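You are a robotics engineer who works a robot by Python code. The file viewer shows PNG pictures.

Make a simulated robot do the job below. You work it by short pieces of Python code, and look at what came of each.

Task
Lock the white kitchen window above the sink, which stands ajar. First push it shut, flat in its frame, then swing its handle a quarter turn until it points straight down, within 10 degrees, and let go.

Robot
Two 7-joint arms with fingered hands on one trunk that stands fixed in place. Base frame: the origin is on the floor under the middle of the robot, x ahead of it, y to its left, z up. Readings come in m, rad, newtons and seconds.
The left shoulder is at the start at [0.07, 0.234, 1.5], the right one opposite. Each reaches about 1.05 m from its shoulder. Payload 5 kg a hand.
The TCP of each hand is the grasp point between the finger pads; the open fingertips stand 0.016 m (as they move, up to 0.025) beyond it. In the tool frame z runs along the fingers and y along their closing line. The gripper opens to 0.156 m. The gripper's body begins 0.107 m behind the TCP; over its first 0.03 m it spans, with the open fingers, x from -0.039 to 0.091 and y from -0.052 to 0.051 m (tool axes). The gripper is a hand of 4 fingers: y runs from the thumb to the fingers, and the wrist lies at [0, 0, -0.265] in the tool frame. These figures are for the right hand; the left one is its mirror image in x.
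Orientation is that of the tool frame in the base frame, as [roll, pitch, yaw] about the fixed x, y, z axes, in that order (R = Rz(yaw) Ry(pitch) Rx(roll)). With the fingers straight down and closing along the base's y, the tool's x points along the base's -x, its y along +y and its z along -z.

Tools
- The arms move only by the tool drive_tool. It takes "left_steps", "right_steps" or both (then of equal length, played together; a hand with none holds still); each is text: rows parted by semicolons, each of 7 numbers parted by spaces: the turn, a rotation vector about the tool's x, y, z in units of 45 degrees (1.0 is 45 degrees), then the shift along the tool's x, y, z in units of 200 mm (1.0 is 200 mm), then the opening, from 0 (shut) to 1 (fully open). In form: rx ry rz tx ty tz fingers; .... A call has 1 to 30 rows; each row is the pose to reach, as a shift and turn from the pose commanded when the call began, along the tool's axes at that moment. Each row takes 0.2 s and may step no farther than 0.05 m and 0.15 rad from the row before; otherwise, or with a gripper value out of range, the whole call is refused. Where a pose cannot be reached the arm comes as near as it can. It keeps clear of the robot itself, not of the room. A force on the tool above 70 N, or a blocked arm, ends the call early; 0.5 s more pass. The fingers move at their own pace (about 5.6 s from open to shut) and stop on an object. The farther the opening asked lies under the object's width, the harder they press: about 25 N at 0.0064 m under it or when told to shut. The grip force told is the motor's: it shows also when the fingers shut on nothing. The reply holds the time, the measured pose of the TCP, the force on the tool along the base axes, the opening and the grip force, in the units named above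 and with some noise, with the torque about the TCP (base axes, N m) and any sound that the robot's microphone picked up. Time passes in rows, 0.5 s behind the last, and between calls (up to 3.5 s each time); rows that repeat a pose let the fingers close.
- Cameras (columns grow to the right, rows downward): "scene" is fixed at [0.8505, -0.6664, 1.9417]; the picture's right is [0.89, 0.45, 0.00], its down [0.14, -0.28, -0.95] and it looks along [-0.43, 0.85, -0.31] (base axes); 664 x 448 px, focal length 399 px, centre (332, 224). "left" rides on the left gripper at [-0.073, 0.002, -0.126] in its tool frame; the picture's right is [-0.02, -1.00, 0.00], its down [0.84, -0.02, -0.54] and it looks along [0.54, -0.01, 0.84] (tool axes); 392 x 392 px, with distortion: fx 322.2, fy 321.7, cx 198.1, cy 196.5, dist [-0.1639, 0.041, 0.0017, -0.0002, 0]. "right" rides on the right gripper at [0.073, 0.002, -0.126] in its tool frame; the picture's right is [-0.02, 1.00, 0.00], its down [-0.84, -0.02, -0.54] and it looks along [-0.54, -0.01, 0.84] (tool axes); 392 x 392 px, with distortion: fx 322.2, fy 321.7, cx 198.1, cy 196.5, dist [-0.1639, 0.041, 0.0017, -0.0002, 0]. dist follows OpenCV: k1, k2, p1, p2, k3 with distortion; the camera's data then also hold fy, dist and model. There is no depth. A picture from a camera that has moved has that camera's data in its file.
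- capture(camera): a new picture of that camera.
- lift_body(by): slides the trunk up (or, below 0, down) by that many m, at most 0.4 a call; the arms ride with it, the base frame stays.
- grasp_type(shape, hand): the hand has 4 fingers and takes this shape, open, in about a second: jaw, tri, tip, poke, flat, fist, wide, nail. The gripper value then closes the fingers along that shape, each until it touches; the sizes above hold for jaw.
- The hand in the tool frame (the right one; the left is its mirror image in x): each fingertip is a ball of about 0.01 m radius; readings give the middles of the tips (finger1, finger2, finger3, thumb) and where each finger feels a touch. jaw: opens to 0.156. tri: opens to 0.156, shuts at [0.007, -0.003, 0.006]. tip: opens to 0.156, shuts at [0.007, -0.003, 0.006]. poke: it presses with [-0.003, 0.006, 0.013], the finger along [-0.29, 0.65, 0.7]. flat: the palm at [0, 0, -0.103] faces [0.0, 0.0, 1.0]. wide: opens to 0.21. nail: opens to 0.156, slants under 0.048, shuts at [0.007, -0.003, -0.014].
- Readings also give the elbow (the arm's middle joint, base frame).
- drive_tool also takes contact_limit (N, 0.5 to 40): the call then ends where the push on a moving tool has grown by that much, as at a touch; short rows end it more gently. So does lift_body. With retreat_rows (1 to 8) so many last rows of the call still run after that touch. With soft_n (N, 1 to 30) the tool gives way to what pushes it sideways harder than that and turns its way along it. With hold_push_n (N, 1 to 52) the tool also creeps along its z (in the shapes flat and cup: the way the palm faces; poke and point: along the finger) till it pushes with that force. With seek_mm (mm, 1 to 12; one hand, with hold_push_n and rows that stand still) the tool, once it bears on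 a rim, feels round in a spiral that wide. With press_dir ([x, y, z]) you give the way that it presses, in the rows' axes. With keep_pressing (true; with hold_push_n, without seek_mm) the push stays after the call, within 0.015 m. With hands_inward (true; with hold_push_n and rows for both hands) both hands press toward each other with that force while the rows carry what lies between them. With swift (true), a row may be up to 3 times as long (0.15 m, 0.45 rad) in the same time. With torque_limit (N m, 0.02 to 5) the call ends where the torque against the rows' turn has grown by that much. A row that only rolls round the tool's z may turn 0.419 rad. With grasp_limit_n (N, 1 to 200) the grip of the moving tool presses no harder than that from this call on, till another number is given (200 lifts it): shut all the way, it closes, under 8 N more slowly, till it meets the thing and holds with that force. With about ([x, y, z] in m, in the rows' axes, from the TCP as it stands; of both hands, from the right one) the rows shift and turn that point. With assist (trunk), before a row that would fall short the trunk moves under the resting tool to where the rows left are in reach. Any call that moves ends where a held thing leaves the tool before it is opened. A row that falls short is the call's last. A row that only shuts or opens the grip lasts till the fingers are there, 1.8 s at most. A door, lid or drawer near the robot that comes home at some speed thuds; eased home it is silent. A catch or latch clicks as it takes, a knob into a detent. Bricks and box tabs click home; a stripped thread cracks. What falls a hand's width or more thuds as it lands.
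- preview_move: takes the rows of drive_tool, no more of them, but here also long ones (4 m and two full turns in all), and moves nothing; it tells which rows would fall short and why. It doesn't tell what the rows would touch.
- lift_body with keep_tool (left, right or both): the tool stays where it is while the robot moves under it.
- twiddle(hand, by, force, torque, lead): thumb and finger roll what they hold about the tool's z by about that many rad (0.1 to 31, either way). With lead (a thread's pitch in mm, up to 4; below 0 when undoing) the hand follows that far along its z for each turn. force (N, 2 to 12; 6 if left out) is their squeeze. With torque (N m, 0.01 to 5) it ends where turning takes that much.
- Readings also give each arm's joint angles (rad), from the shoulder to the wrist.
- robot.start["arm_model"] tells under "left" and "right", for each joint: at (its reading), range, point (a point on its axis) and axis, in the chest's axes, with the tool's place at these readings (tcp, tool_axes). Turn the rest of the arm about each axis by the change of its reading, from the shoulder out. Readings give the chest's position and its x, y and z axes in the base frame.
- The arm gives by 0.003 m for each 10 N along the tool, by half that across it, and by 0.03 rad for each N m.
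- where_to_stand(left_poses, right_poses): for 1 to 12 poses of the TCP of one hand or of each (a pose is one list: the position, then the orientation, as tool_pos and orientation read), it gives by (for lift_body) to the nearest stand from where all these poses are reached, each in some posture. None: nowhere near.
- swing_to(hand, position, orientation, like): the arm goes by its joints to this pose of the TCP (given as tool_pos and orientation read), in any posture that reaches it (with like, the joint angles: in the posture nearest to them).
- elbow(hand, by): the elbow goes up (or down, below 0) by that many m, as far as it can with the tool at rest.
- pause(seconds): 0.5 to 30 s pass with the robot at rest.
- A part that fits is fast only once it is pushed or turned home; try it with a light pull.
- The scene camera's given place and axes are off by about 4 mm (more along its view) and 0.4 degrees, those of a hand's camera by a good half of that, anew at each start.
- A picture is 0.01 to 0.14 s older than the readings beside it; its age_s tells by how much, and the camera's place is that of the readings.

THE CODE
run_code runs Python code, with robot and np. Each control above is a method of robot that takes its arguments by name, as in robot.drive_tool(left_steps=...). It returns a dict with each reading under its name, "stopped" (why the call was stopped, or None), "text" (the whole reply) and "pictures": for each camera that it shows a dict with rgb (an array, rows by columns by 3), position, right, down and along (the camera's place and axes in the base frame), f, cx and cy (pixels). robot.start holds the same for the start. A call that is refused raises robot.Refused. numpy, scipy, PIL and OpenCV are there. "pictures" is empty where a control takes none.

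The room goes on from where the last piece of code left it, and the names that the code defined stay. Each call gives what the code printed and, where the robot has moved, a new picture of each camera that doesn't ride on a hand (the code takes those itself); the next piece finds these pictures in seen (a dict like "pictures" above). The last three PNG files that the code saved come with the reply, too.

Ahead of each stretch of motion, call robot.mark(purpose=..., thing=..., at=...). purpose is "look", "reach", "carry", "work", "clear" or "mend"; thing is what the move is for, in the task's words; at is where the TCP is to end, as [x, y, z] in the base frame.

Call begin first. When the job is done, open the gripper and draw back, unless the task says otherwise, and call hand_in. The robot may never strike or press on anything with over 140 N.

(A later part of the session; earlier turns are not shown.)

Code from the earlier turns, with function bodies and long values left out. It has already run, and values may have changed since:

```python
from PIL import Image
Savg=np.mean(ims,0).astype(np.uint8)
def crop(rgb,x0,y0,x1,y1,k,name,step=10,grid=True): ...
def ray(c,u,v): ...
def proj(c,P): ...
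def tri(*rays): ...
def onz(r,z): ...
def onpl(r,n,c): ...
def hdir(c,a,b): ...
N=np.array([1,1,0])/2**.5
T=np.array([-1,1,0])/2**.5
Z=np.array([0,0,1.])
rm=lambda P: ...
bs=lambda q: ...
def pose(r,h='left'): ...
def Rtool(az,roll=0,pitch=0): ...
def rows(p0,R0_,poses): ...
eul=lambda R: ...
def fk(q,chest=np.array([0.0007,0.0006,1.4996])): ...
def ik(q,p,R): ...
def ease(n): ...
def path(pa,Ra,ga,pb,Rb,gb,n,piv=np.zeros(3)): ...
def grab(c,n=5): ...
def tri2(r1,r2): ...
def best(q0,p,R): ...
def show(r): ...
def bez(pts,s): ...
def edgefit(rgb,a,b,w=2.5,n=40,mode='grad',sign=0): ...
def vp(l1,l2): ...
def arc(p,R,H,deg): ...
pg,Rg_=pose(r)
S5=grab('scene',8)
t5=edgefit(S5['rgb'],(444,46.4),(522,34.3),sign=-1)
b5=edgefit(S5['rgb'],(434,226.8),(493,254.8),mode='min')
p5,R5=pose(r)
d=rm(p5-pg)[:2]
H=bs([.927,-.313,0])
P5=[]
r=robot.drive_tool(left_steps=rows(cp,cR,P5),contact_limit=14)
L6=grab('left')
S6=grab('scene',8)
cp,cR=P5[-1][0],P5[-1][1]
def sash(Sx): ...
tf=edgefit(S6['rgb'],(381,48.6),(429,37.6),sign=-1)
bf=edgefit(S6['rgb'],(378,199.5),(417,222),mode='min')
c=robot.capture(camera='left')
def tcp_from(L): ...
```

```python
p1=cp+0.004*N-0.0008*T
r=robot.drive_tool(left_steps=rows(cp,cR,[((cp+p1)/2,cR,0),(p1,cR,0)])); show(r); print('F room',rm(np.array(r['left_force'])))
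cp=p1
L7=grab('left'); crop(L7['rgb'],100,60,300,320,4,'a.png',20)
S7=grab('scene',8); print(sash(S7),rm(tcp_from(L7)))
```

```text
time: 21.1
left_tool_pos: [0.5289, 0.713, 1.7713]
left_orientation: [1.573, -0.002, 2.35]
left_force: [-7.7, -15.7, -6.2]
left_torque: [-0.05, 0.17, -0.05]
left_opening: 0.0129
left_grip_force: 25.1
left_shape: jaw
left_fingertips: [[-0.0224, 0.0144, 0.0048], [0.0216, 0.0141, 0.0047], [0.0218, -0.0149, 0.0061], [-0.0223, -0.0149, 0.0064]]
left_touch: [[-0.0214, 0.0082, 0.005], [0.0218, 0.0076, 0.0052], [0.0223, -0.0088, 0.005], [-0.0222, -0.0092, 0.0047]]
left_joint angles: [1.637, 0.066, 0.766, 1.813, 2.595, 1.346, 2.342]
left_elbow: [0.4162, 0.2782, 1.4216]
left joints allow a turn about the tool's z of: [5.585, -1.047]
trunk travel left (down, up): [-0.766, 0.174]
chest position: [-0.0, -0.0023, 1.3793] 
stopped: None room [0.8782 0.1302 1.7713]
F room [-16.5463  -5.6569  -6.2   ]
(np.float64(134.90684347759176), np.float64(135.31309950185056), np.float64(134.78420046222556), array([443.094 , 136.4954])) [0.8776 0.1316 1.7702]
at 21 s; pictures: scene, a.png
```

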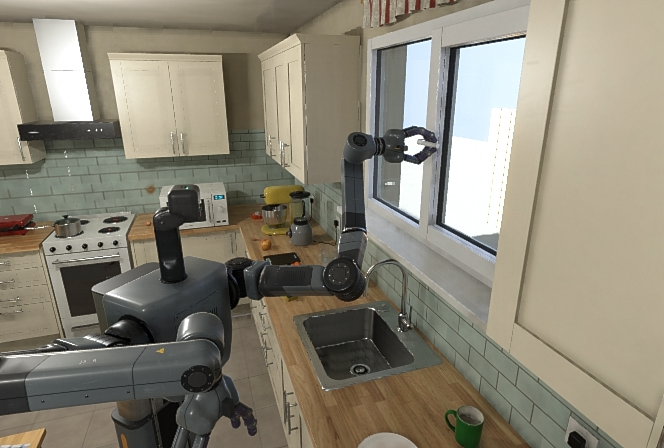

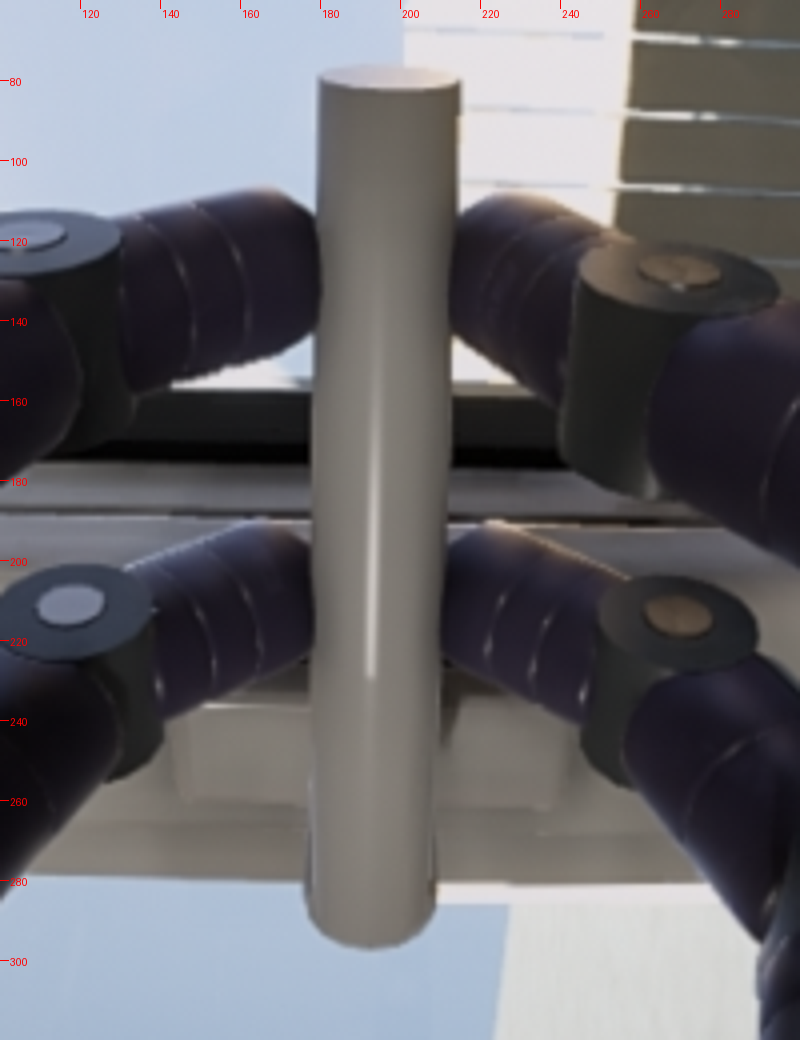

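```python
def turn(hub,rad,deg):
    R=Rtool(45,deg); return hub-rad*R[:,0],R
rad=.072
hub0=cp+rad*T; hub=hub0-0.004*N-0.0007*T
robot.mark(purpose='work',thing='window handle',at=[float(v) for v in turn(hub,rad,90)[0]])
P6=[(*turn(hub0+(hub-hub0)*min(1,2*s),rad,45*s),0) for s in ease(10)]
print(robot.preview_move(left_steps=rows(cp,cR,P6+[(*turn(hub,rad,a),0) for a in(60,75,90)]))['text'])
r=robot.drive_tool(left_steps=rows(cp,cR,P6),contact_limit=28); show(r); print('F room',rm(np.array(r['left_force'])),'F tool',pose(r)[1].T@r['left_force'],'M tool',pose(r)[1].T@r['left_torque'],'planned',rm(P6[-1][0]))
L8=grab('left'); crop(L8['rgb'],0,0,392,392,3,'a.png',20)
S8=grab('scene',8); print(sash(S8)); crop(S8['rgb'],360,110,470,200,10,'b.png',10)
```

```text
every row is in reach
left fingertips at the last pose, as now bent (base frame): [[0.494, 0.762, 1.676], [0.494, 0.762, 1.72], [0.475, 0.783, 1.72], [0.475, 0.783, 1.676]]
time: 23.9
left_tool_pos: [0.5176, 0.7224, 1.7272]
left_orientation: [1.56, -0.748, 2.347]
left_force: [5.5, -7.6, 8.1]
left_torque: [-0.73, -0.82, -0.17]
left_opening: 0.0116
left_grip_force: 24.9
left_shape: jaw
left_fingertips: [[-0.0229, 0.0213, 0.0065], [0.0224, 0.012, 0.0054], [0.0218, -0.0152, 0.006], [-0.0229, -0.0087, 0.004]]
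left_touch: [[-0.0231, 0.0154, 0.0058], [0.0204, 0.0064, 0.0054], [0.0236, -0.0101, 0.0054], [-0.0218, -0.0031, 0.0051]]
left_joint angles: [1.574, 0.033, 0.853, 1.916, 2.676, 1.34, 1.511]
left_elbow: [0.4207, 0.2703, 1.4038]
left joints allow a turn about the tool's z of: [4.712, -1.92]
trunk travel left (down, up): [-0.766, 0.174]
chest position: [0.0013, -0.0035, 1.3802] 
stopped: None room [0.8768 0.1448 1.7272]
F room [-1.4849 -9.2631  8.1   ] F tool [-1.2906 12.2616 -1.2674] M tool [-0.1697 -0.0626 -1.0961] planned [0.8846 0.1519 1.7179]
(np.float64(134.9094972103981), np.float64(135.32469159034127), np.float64(134.78420046222556), array([443.0998, 136.4959]))
at 24 s; pictures: scene, a.png, b.png
```

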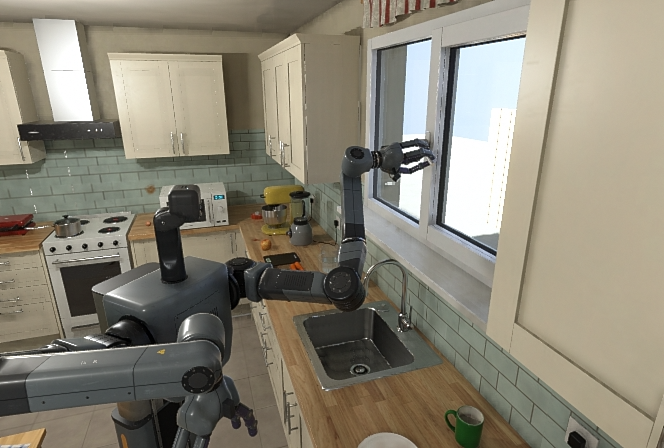

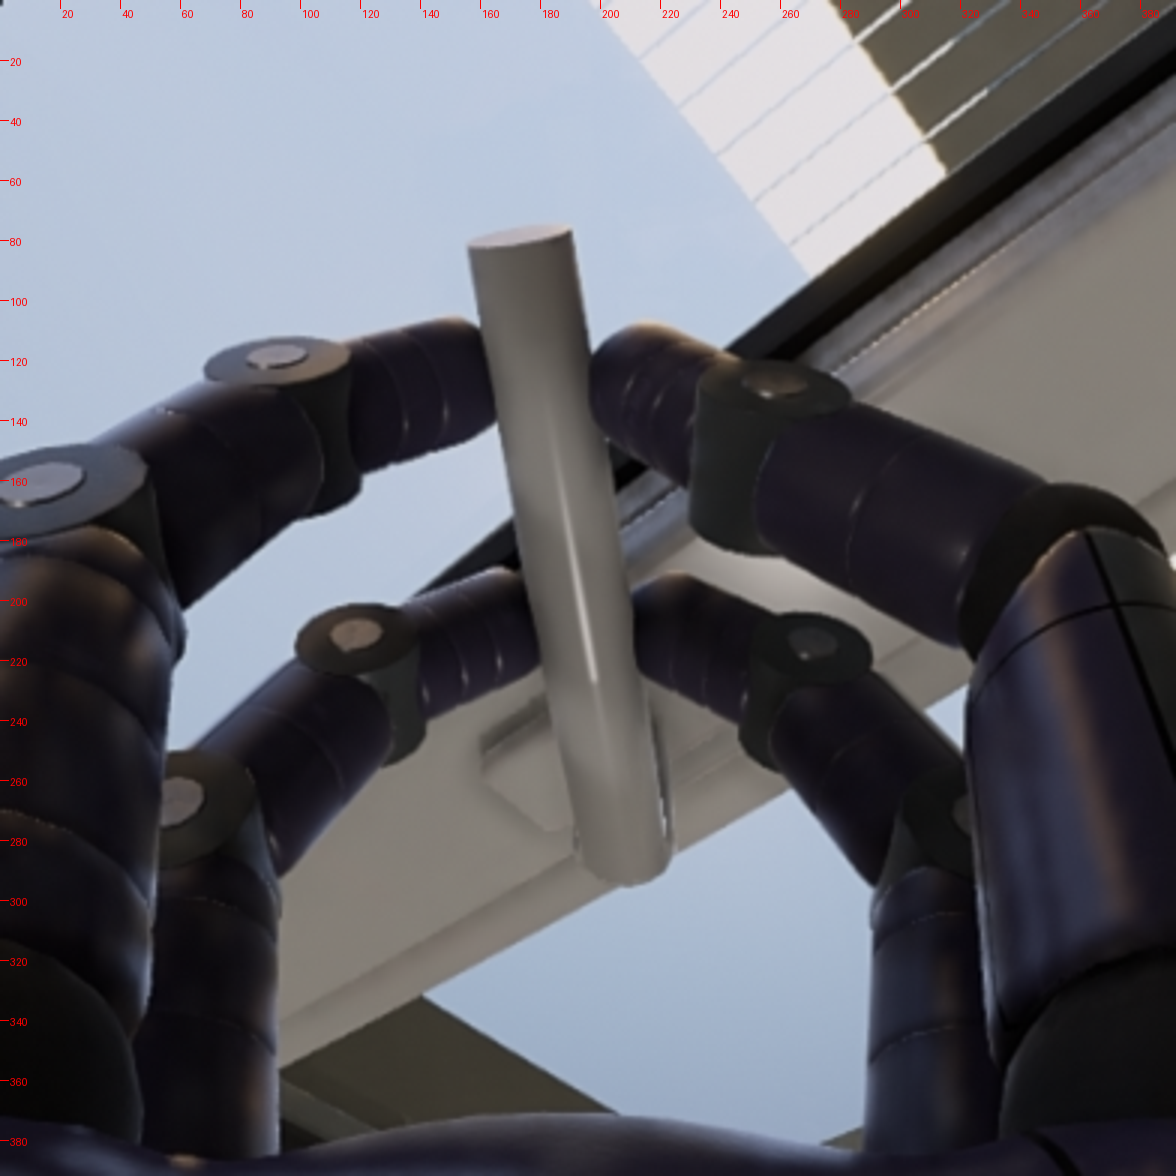

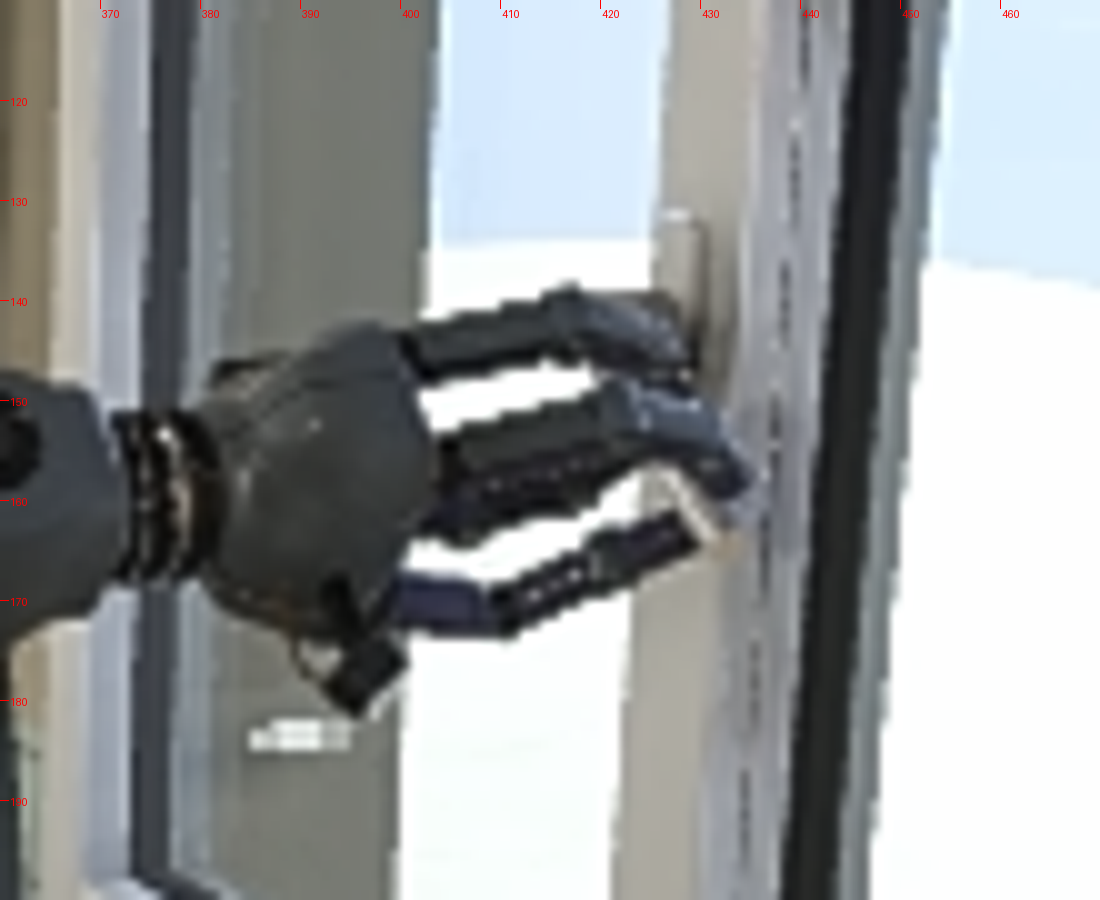

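```python
cp,cR=P6[-1][0],P6[-1][1]
def turn2(hub,phi,psi): return turn(hub,rad,phi)[0],Rtool(45,psi)
def lever(r):
    p,R=pose(r); f=np.array(r['left_fingertips']); a=p+R@(f[0]+f[3])/2; b=p+R@(f[1]+f[2])/2; d=rm(a-b); m=rm((a+b)/2)-np.array([0,.2025,1.7705])
    Ft=R.T@r['left_force'];Mt=R.T@r['left_torque']
    print('lever by tips %.1f, by place %.1f, radius %.4f'%(np.degrees(np.arctan2(-d[2],-d[1])),np.degrees(np.arctan2(-m[2],-m[1])),np.hypot(m[1],m[2])),'Ft',Ft,'Mt',Mt,'hub torque %.2f'%(Ft[1]*rad-Mt[2]))
lever(r)
P7=[(*turn2(hub+0.003*s*N,45+22*s,45+16*s),0) for s in ease(6)]
r=robot.drive_tool(left_steps=rows(cp,cR,P7),contact_limit=18); show(r); lever(r); print('planned',rm(P7[-1][0]))
L9=grab('left'); crop(L9['rgb'],0,0,392,392,3,'a.png',20)
S9=grab('scene',8); print(sash(S9))
```

```text
lever by tips 32.9, by place 35.0, radius 0.0729 Ft [-1.2906 12.2616 -1.2674] Mt [-0.1697 -0.0626 -1.0961] hub torque 1.98
time: 25.5
left_tool_pos: [0.5075, 0.7329, 1.7119]
left_orientation: [1.563, -1.034, 2.338]
left_force: [5.1, -19.9, 2.3]
left_torque: [-0.61, -0.7, -0.3]
left_opening: 0.0125
left_grip_force: 25.1
left_shape: jaw
left_fingertips: [[-0.0229, 0.0213, 0.0065], [0.0224, 0.0145, 0.0046], [0.0218, -0.0152, 0.006], [-0.0227, -0.0082, 0.0028]]
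left_touch: [[-0.0231, 0.0164, 0.0057], [0.0213, 0.0076, 0.0047], [0.0233, -0.01, 0.0048], [-0.0215, -0.0017, 0.0041]]
left_joint angles: [1.593, 0.024, 0.916, 1.934, 2.695, 1.342, 1.154]
left_elbow: [0.4206, 0.2732, 1.409]
left joints allow a turn about the tool's z of: [4.363, -2.269]
trunk travel left (down, up): [-0.766, 0.174]
chest position: [0.0022, -0.0065, 1.3802] 
stopped: None room [0.8771 0.1594 1.7119]
lever by tips 50.5, by place 51.2, radius 0.0735 Ft [ -7.1595  16.6072 -10.0127] Mt [-0.299  -0.077  -0.9256] hub torque 2.12
planned [0.8876 0.1747 1.7025]
(np.float64(134.97990273549235), np.float64(135.32469159034127), np.float64(134.87564550621735), array([443.0954, 136.4956]))
at 26 s; pictures: scene, a.png
```

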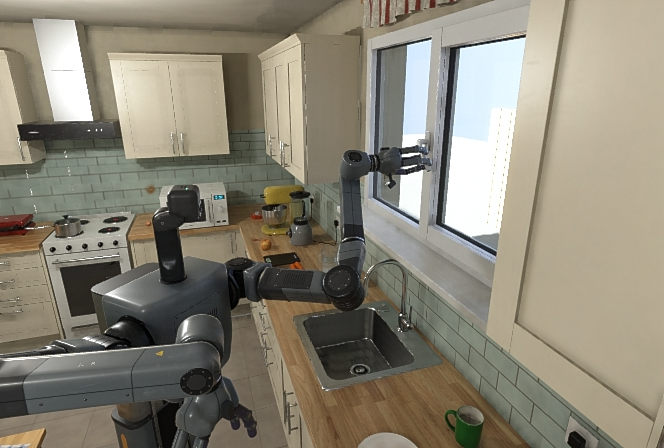

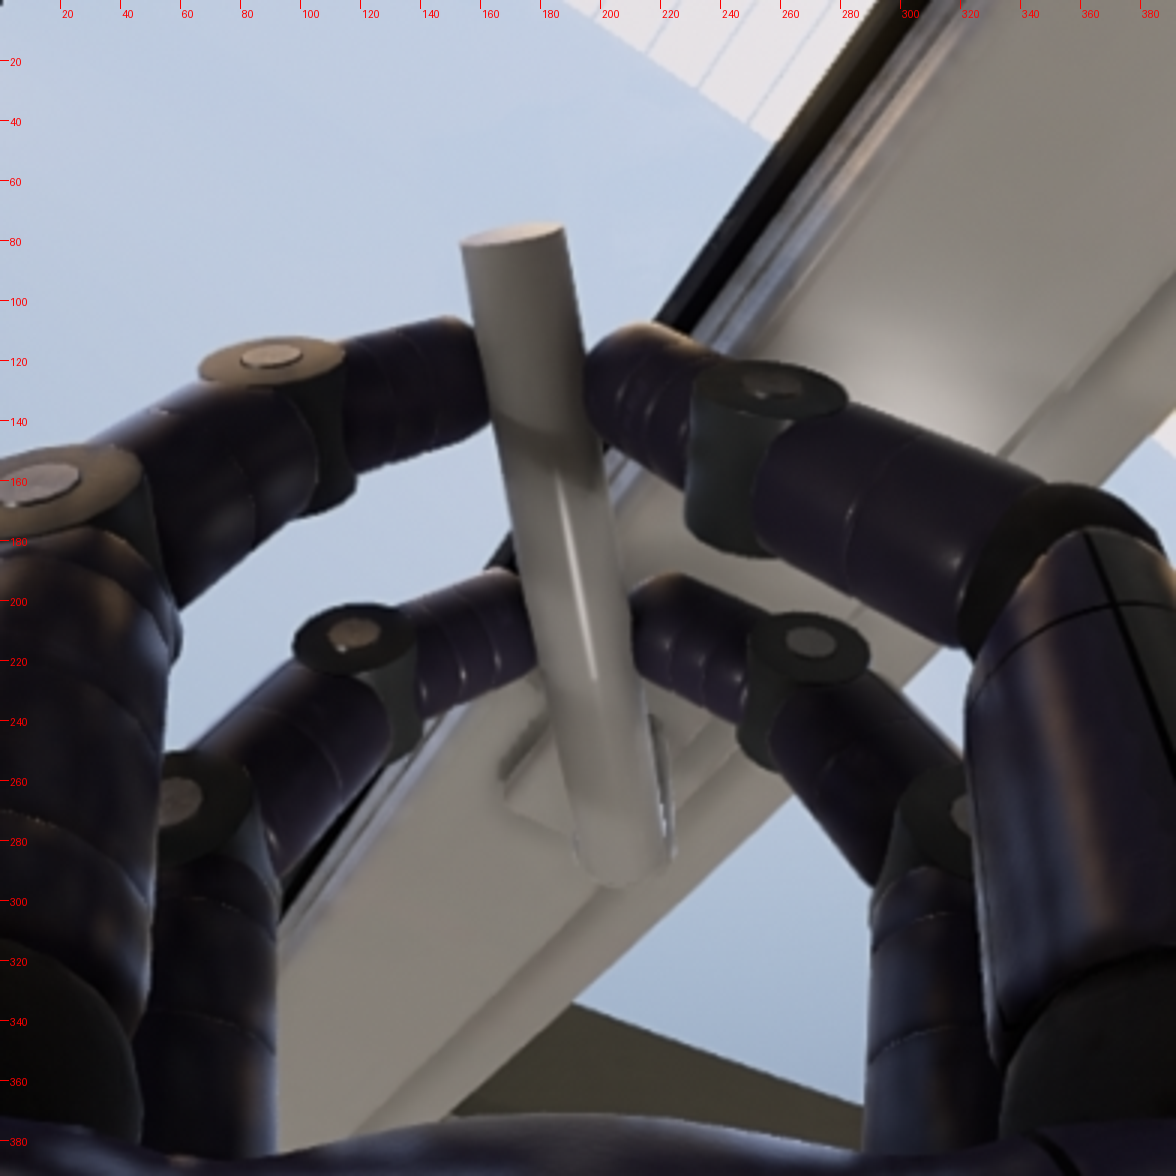

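```python
cp,cR=P7[-1][0],P7[-1][1]
hubm=bs([.877,.2025,1.7705])
def cmd(th,offs): return turn(hubm,.073,th+2.4)[0]+offs
o0=cp-cmd(51.2,0); o1=bs([.009,.0155,-.007]); print(rm(o0))
P8=[(cmd(51.2+38.8*s,o0+(o1-o0)*s),Rtool(45,61+38.5*s),0) for s in ease(10)]
r=robot.drive_tool(left_steps=rows(cp,cR,P8),contact_limit=18); show(r); lever(r); print('planned',rm(P8[-1][0]))
L10=grab('left'); crop(L10['rgb'],0,0,392,392,3,'a.png',20)
S10=grab('scene',8); print(sash(S10)); crop(S10['rgb'],360,110,470,200,10,'b.png',10)
```

```text
[ 0.0106  0.0155 -0.0092]
time: 28.2
left_tool_pos: [0.4748, 0.7669, 1.6955]
left_orientation: [-1.592, -1.428, -0.789]
left_force: [5.4, -18.9, 0.0]
left_torque: [-0.76, -0.45, -0.27]
left_opening: 0.0124
left_grip_force: 25.5
left_shape: jaw
left_fingertips: [[-0.0223, 0.0223, 0.0062], [0.0224, 0.0145, 0.0046], [0.0221, -0.0144, 0.0058], [-0.0227, -0.0082, 0.0028]]
left_touch: [[-0.0228, 0.0169, 0.006], [0.0203, 0.0077, 0.0043], [0.0224, -0.0089, 0.0052], [-0.0206, -0.0019, 0.0039]]
left_joint angles: [1.686, 0.024, 1.019, 1.946, 2.688, 1.347, 0.328]
left_elbow: [0.417, 0.2712, 1.4374]
left joints allow a turn about the tool's z of: [3.491, -2.967]
trunk travel left (down, up): [-0.766, 0.174]
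chest position: [0.0013, -0.0047, 1.3795] 
stopped: None room [0.878  0.2065 1.6955]
lever by tips 89.3, by place 90.3, radius 0.0756 Ft [ 2.4502 17.239  -9.1205] Mt [-0.298  -0.1573 -0.8599] hub torque 2.10
planned [0.886  0.2211 1.6906]
(np.float64(134.95896416689504), np.float64(135.348310879929), np.float64(134.8414111933503), array([443.0956, 136.4956]))
at 28 s; pictures: scene, a.png, b.png
```

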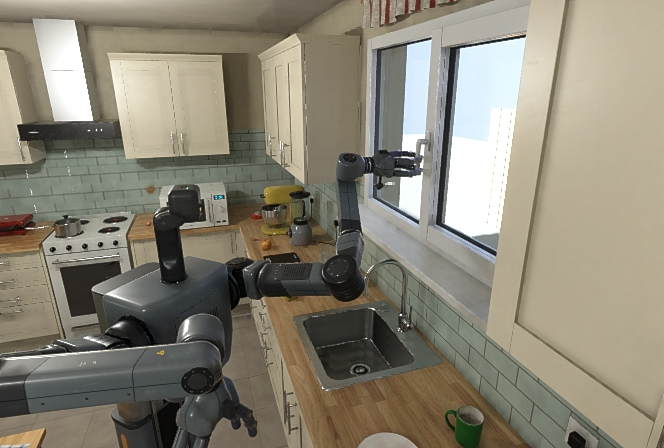

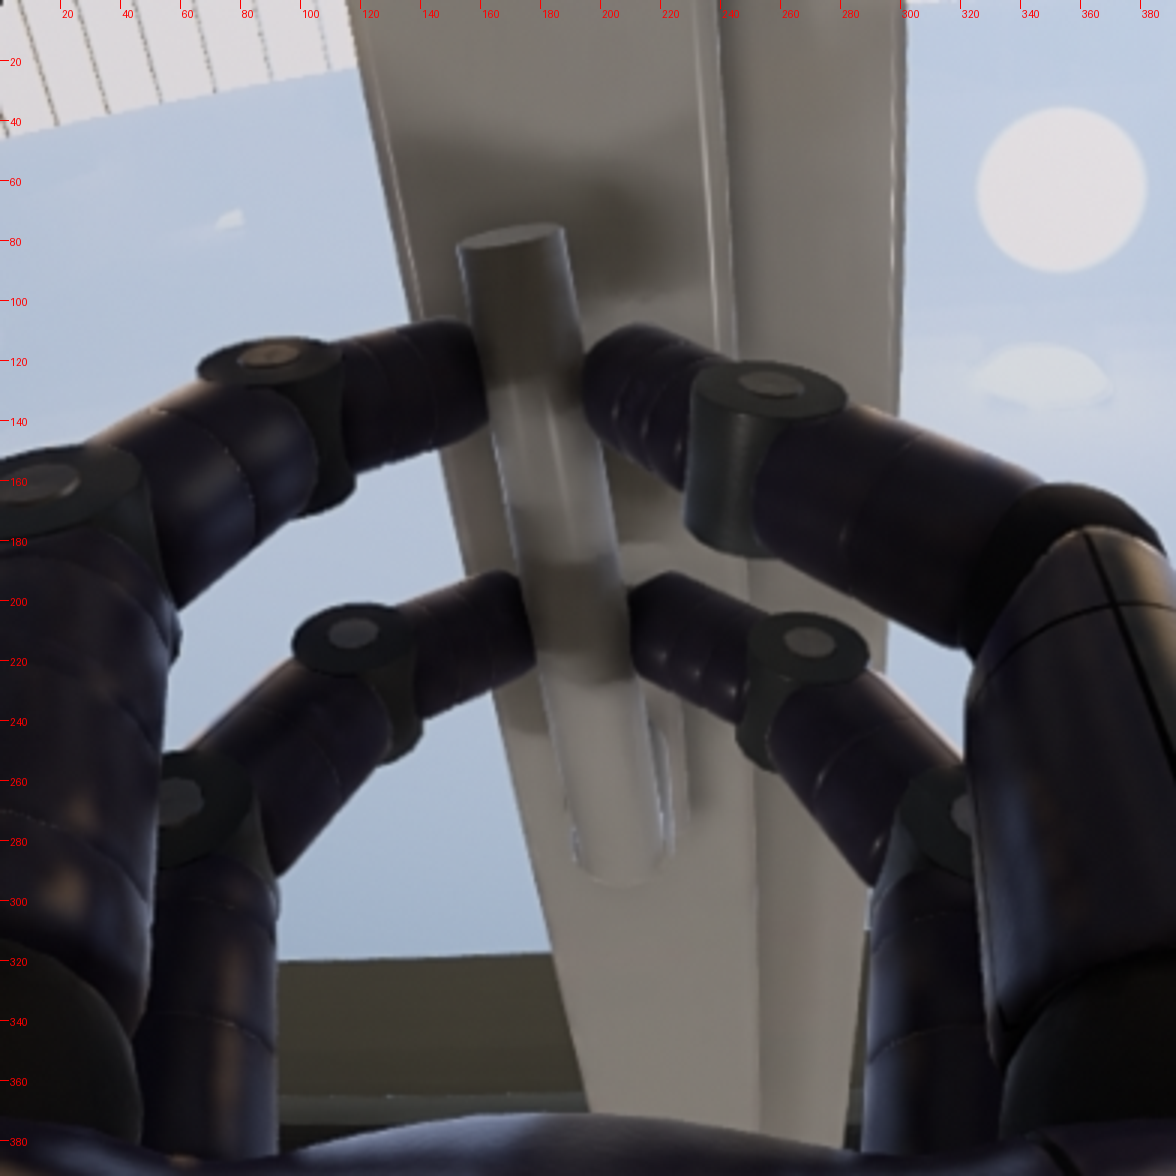

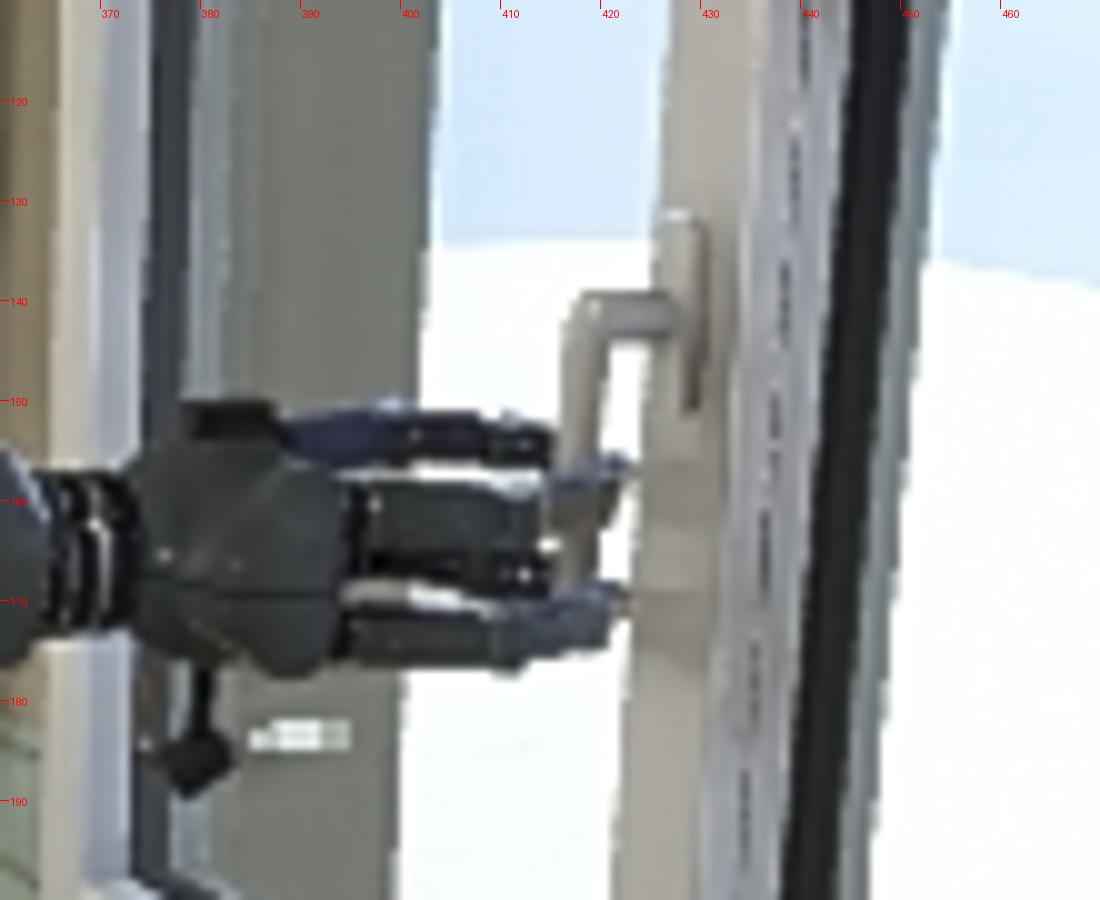

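```python
a=onpl(ray(L10,170.3,78.5),N,.883); b=onpl(ray(L10,203.5,265),N,.883); d=rm(a-b); print('lever by camera',np.degrees(np.arctan2(-d[2],-d[1])))
cp,cR=P8[-1][0],P8[-1][1]
rest=bs([.879,.2025,1.6945]); R90=Rtool(45,90); pull=rest-0.008*N
robot.mark(purpose='work',thing='window handle',at=[float(v) for v in pull])
P9=path(cp,cR,0,rest,R90,0,4)+path(rest,R90,0,pull,R90,0,3)
r=robot.drive_tool(left_steps=rows(cp,cR,P9)); show(r); lever(r)
cp,cR=pull,R90
S11=grab('scene',8); print(sash(S11))
```

```text
lever by camera 89.11127955543435
time: 29.9
left_tool_pos: [0.4753, 0.7642, 1.6944]
left_orientation: [-2.288, -1.561, -0.073]
left_force: [4.5, 8.6, 1.6]
left_torque: [0.12, 0.29, 0.02]
left_opening: 0.0129
left_grip_force: 25.1
left_shape: jaw
left_fingertips: [[-0.0216, 0.0153, 0.0061], [0.0225, 0.0139, 0.0063], [0.0221, -0.0144, 0.0058], [-0.0217, -0.0129, 0.0046]]
left_touch: [[-0.0223, 0.0109, 0.0056], [0.0218, 0.007, 0.0056], [0.0223, -0.0093, 0.0054], [-0.0217, -0.0064, 0.0051]]
left_joint angles: [1.709, -0.035, 1.018, 1.979, 2.634, 1.316, 0.449]
left_elbow: [0.4195, 0.2465, 1.4468]
left joints allow a turn about the tool's z of: [3.665, -2.094]
trunk travel left (down, up): [-0.766, 0.174]
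chest position: [0.0013, 0.0025, 1.3805] 
stopped: None room [0.8765 0.2043 1.6944]
lever by tips 88.5, by place 91.0, radius 0.0758 Ft [ 1.6377 -2.9556  9.2386] Mt [ 0.021  -0.1218  0.2892] hub torque -0.50
(np.float64(135.11151524512076), np.float64(135.68994450048484), np.float64(134.93775625402003), array([442.7253, 136.4654]))
at 30 s; pictures: scene
```

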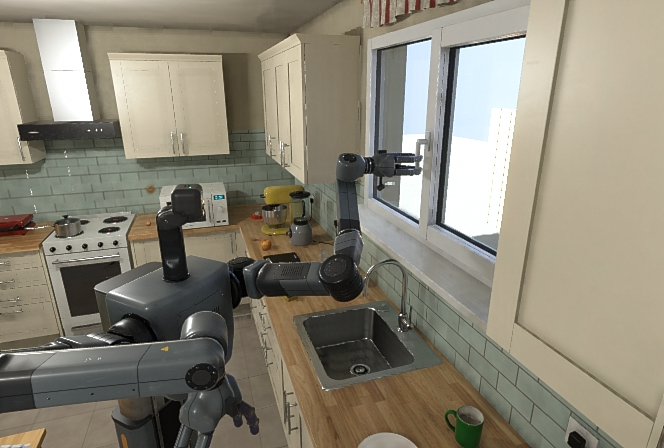

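```python
rest=bs([.881,.2045,1.6945]); back=rest-0.16*N
robot.mark(purpose='clear',thing='window handle',at=[float(v) for v in back])
P10=path(cp,cR,0,rest,R90,0,3)+[(rest,R90,.3)]+path(rest,R90,.3,back,R90,.7,9)
print(robot.preview_move(left_steps=rows(cp,cR,P10))['text'])
r=robot.drive_tool(left_steps=rows(cp,cR,P10)); show(r)
cp=back
L12=grab('left'); crop(L12['rgb'],0,0,392,392,3,'a.png',20)
S12=grab('scene',8); print(sash(S12)); crop(S12['rgb'],340,0,560,340,4,'b.png',20)
d=np.abs(S12['rgb'].astype(int)-Savg).max(2)
Image.fromarray(np.clip(d*4,0,255).astype(np.uint8)).resize((1328,896)).save('c.png')
```

```text
every row is in reach
left fingertips at the last pose, as now bent (base frame): [[0.379, 0.647, 1.674], [0.379, 0.648, 1.718], [0.357, 0.669, 1.718], [0.358, 0.667, 1.674]]
time: 34.4
left_tool_pos: [0.3639, 0.6531, 1.6962]
left_orientation: [-3.14, -1.569, 0.78]
left_force: [0.8, 0.5, -0.1]
left_torque: [0.02, 0.01, -0.02]
left_opening: 0.1091
left_grip_force: 0.0
left_shape: jaw
left_fingertips: [[-0.022, 0.063, 0.0072], [0.0223, 0.0638, 0.0074], [0.0219, -0.0644, 0.0058], [-0.0223, -0.065, 0.0053]]
left_joint angles: [1.716, -0.162, 0.845, 2.339, 2.48, 1.588, 0.396]
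left_elbow: [0.4157, 0.1998, 1.4518]
left joints allow a turn about the tool's z of: [3.665, -1.047]
trunk travel left (down, up): [-0.766, 0.174]
chest position: [-0.0012, -0.0006, 1.3804] 
stopped: None room [0.7191 0.2045 1.6962]
(np.float64(134.96719363279072), np.float64(135.32469159034127), np.float64(134.85913578968427), array([443.0928, 136.4954]))
at 34 s; pictures: scene, a.png, b.png, c.png
```

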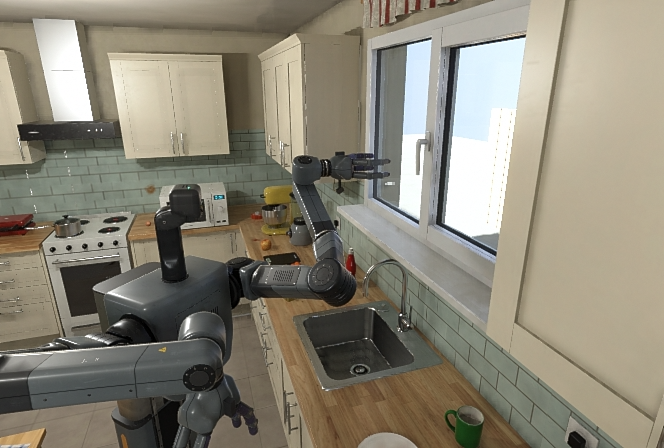

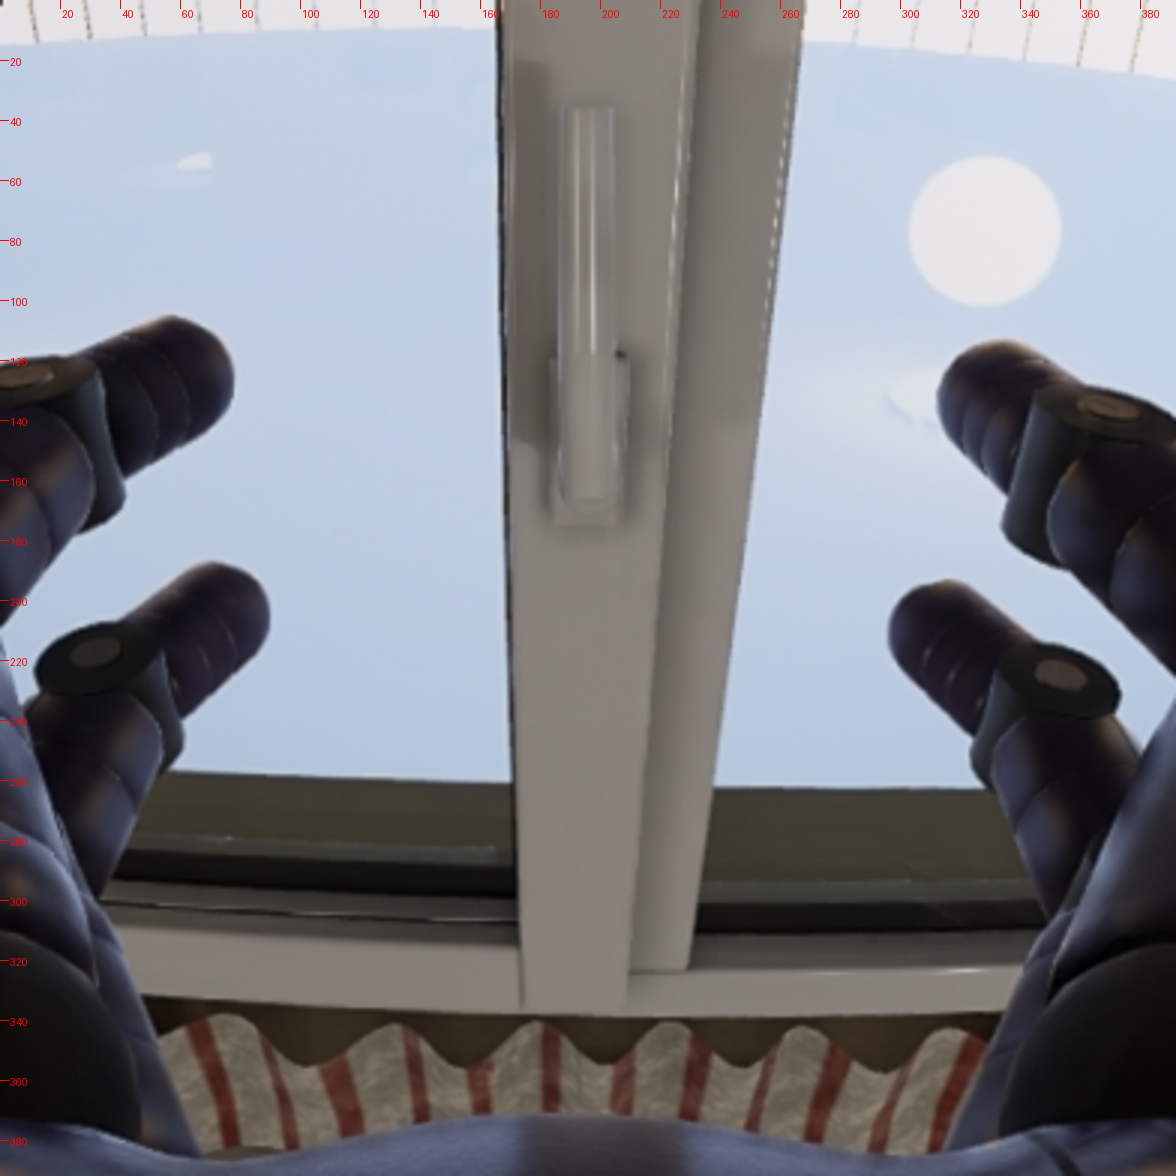

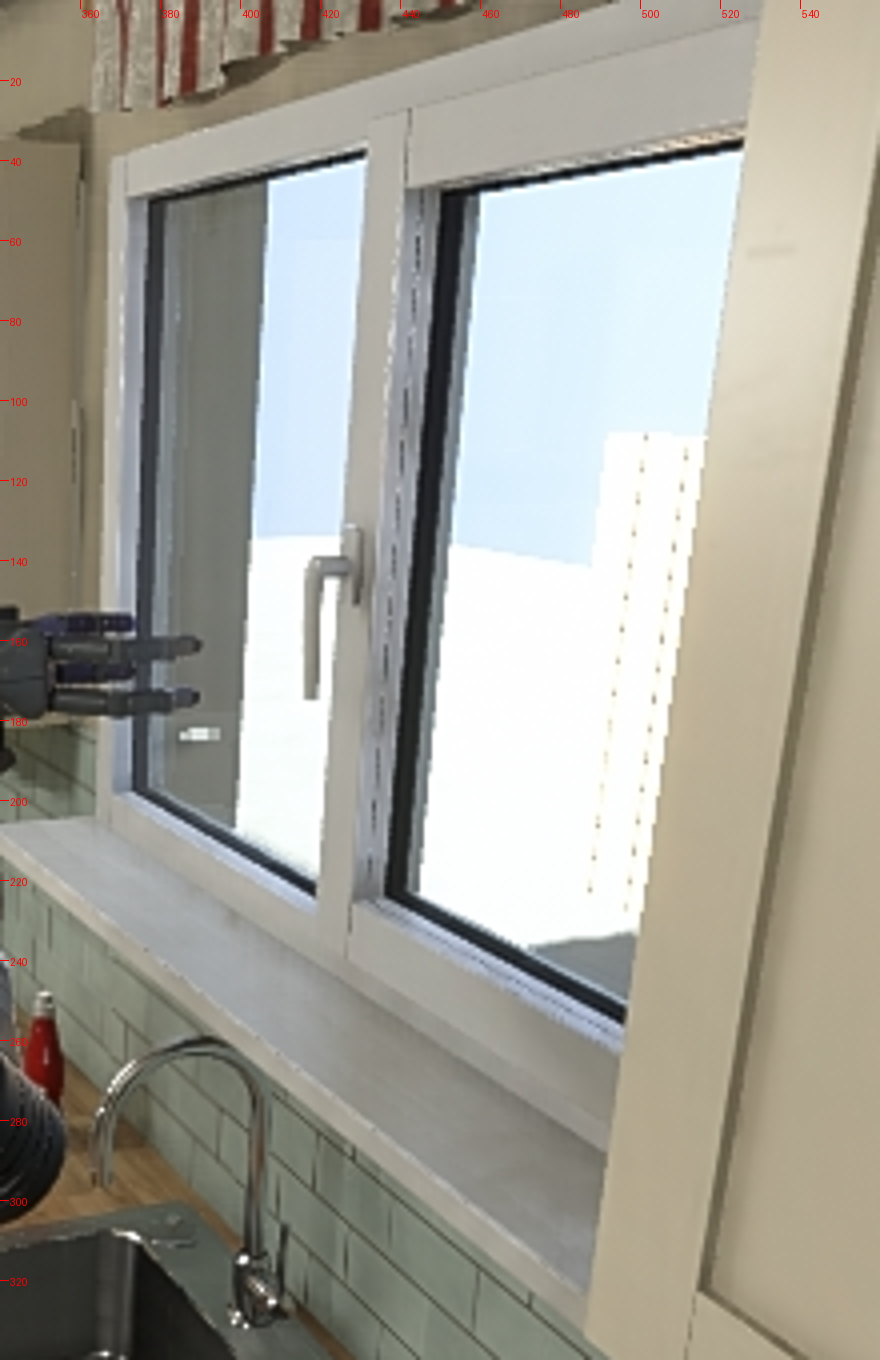

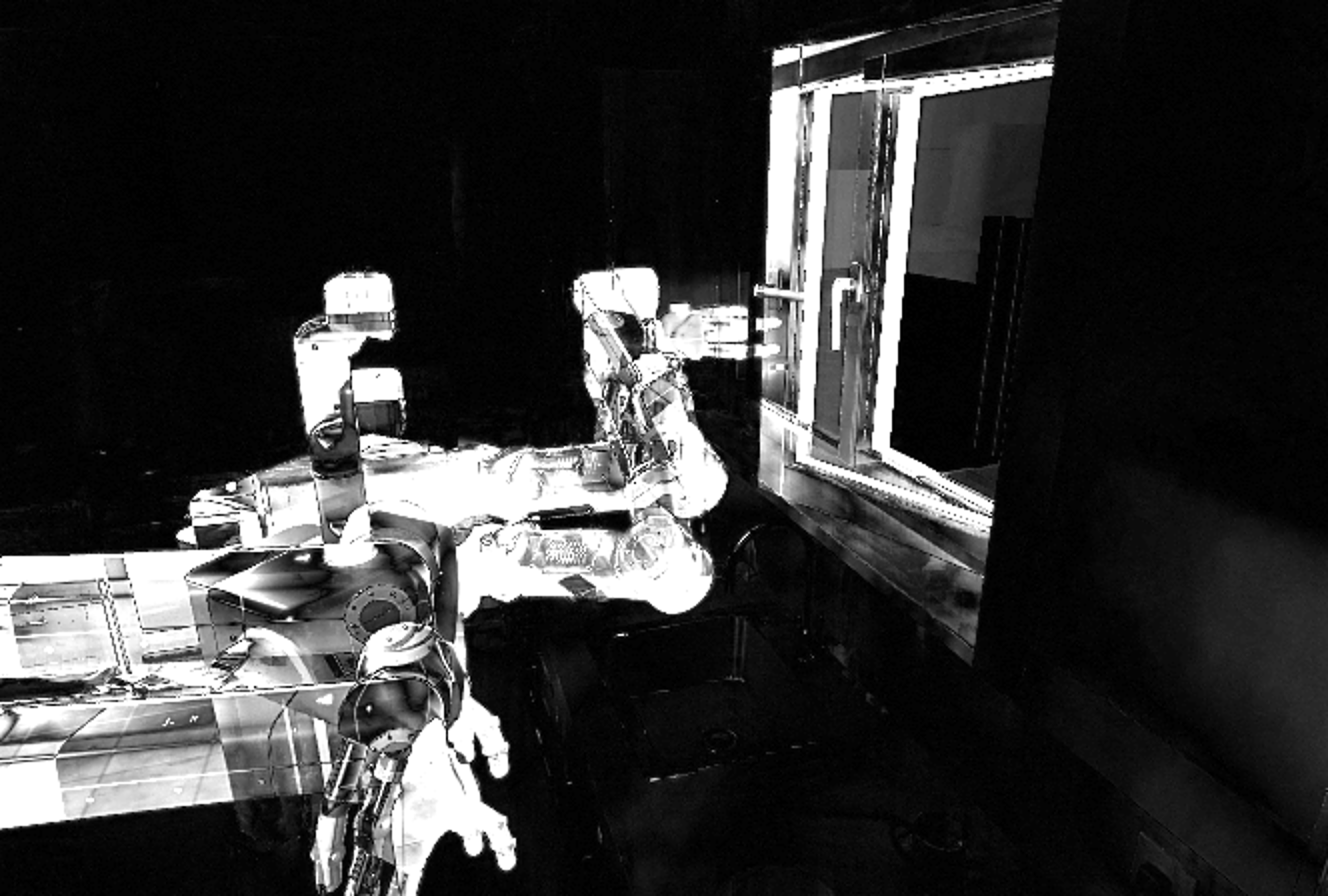

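```python
a=onpl(ray(L12,195.5,36),N,.883); b=onpl(ray(L12,195.7,155),N,.883); d=rm(a-b); print('lever',np.degrees(np.arctan2(-d[2],-d[1])))
```

```text
lever 88.76480231758259
at 34 s; pictures: none, as the robot has not moved
```

Request:
hand_in()

```text
Handed in.
```

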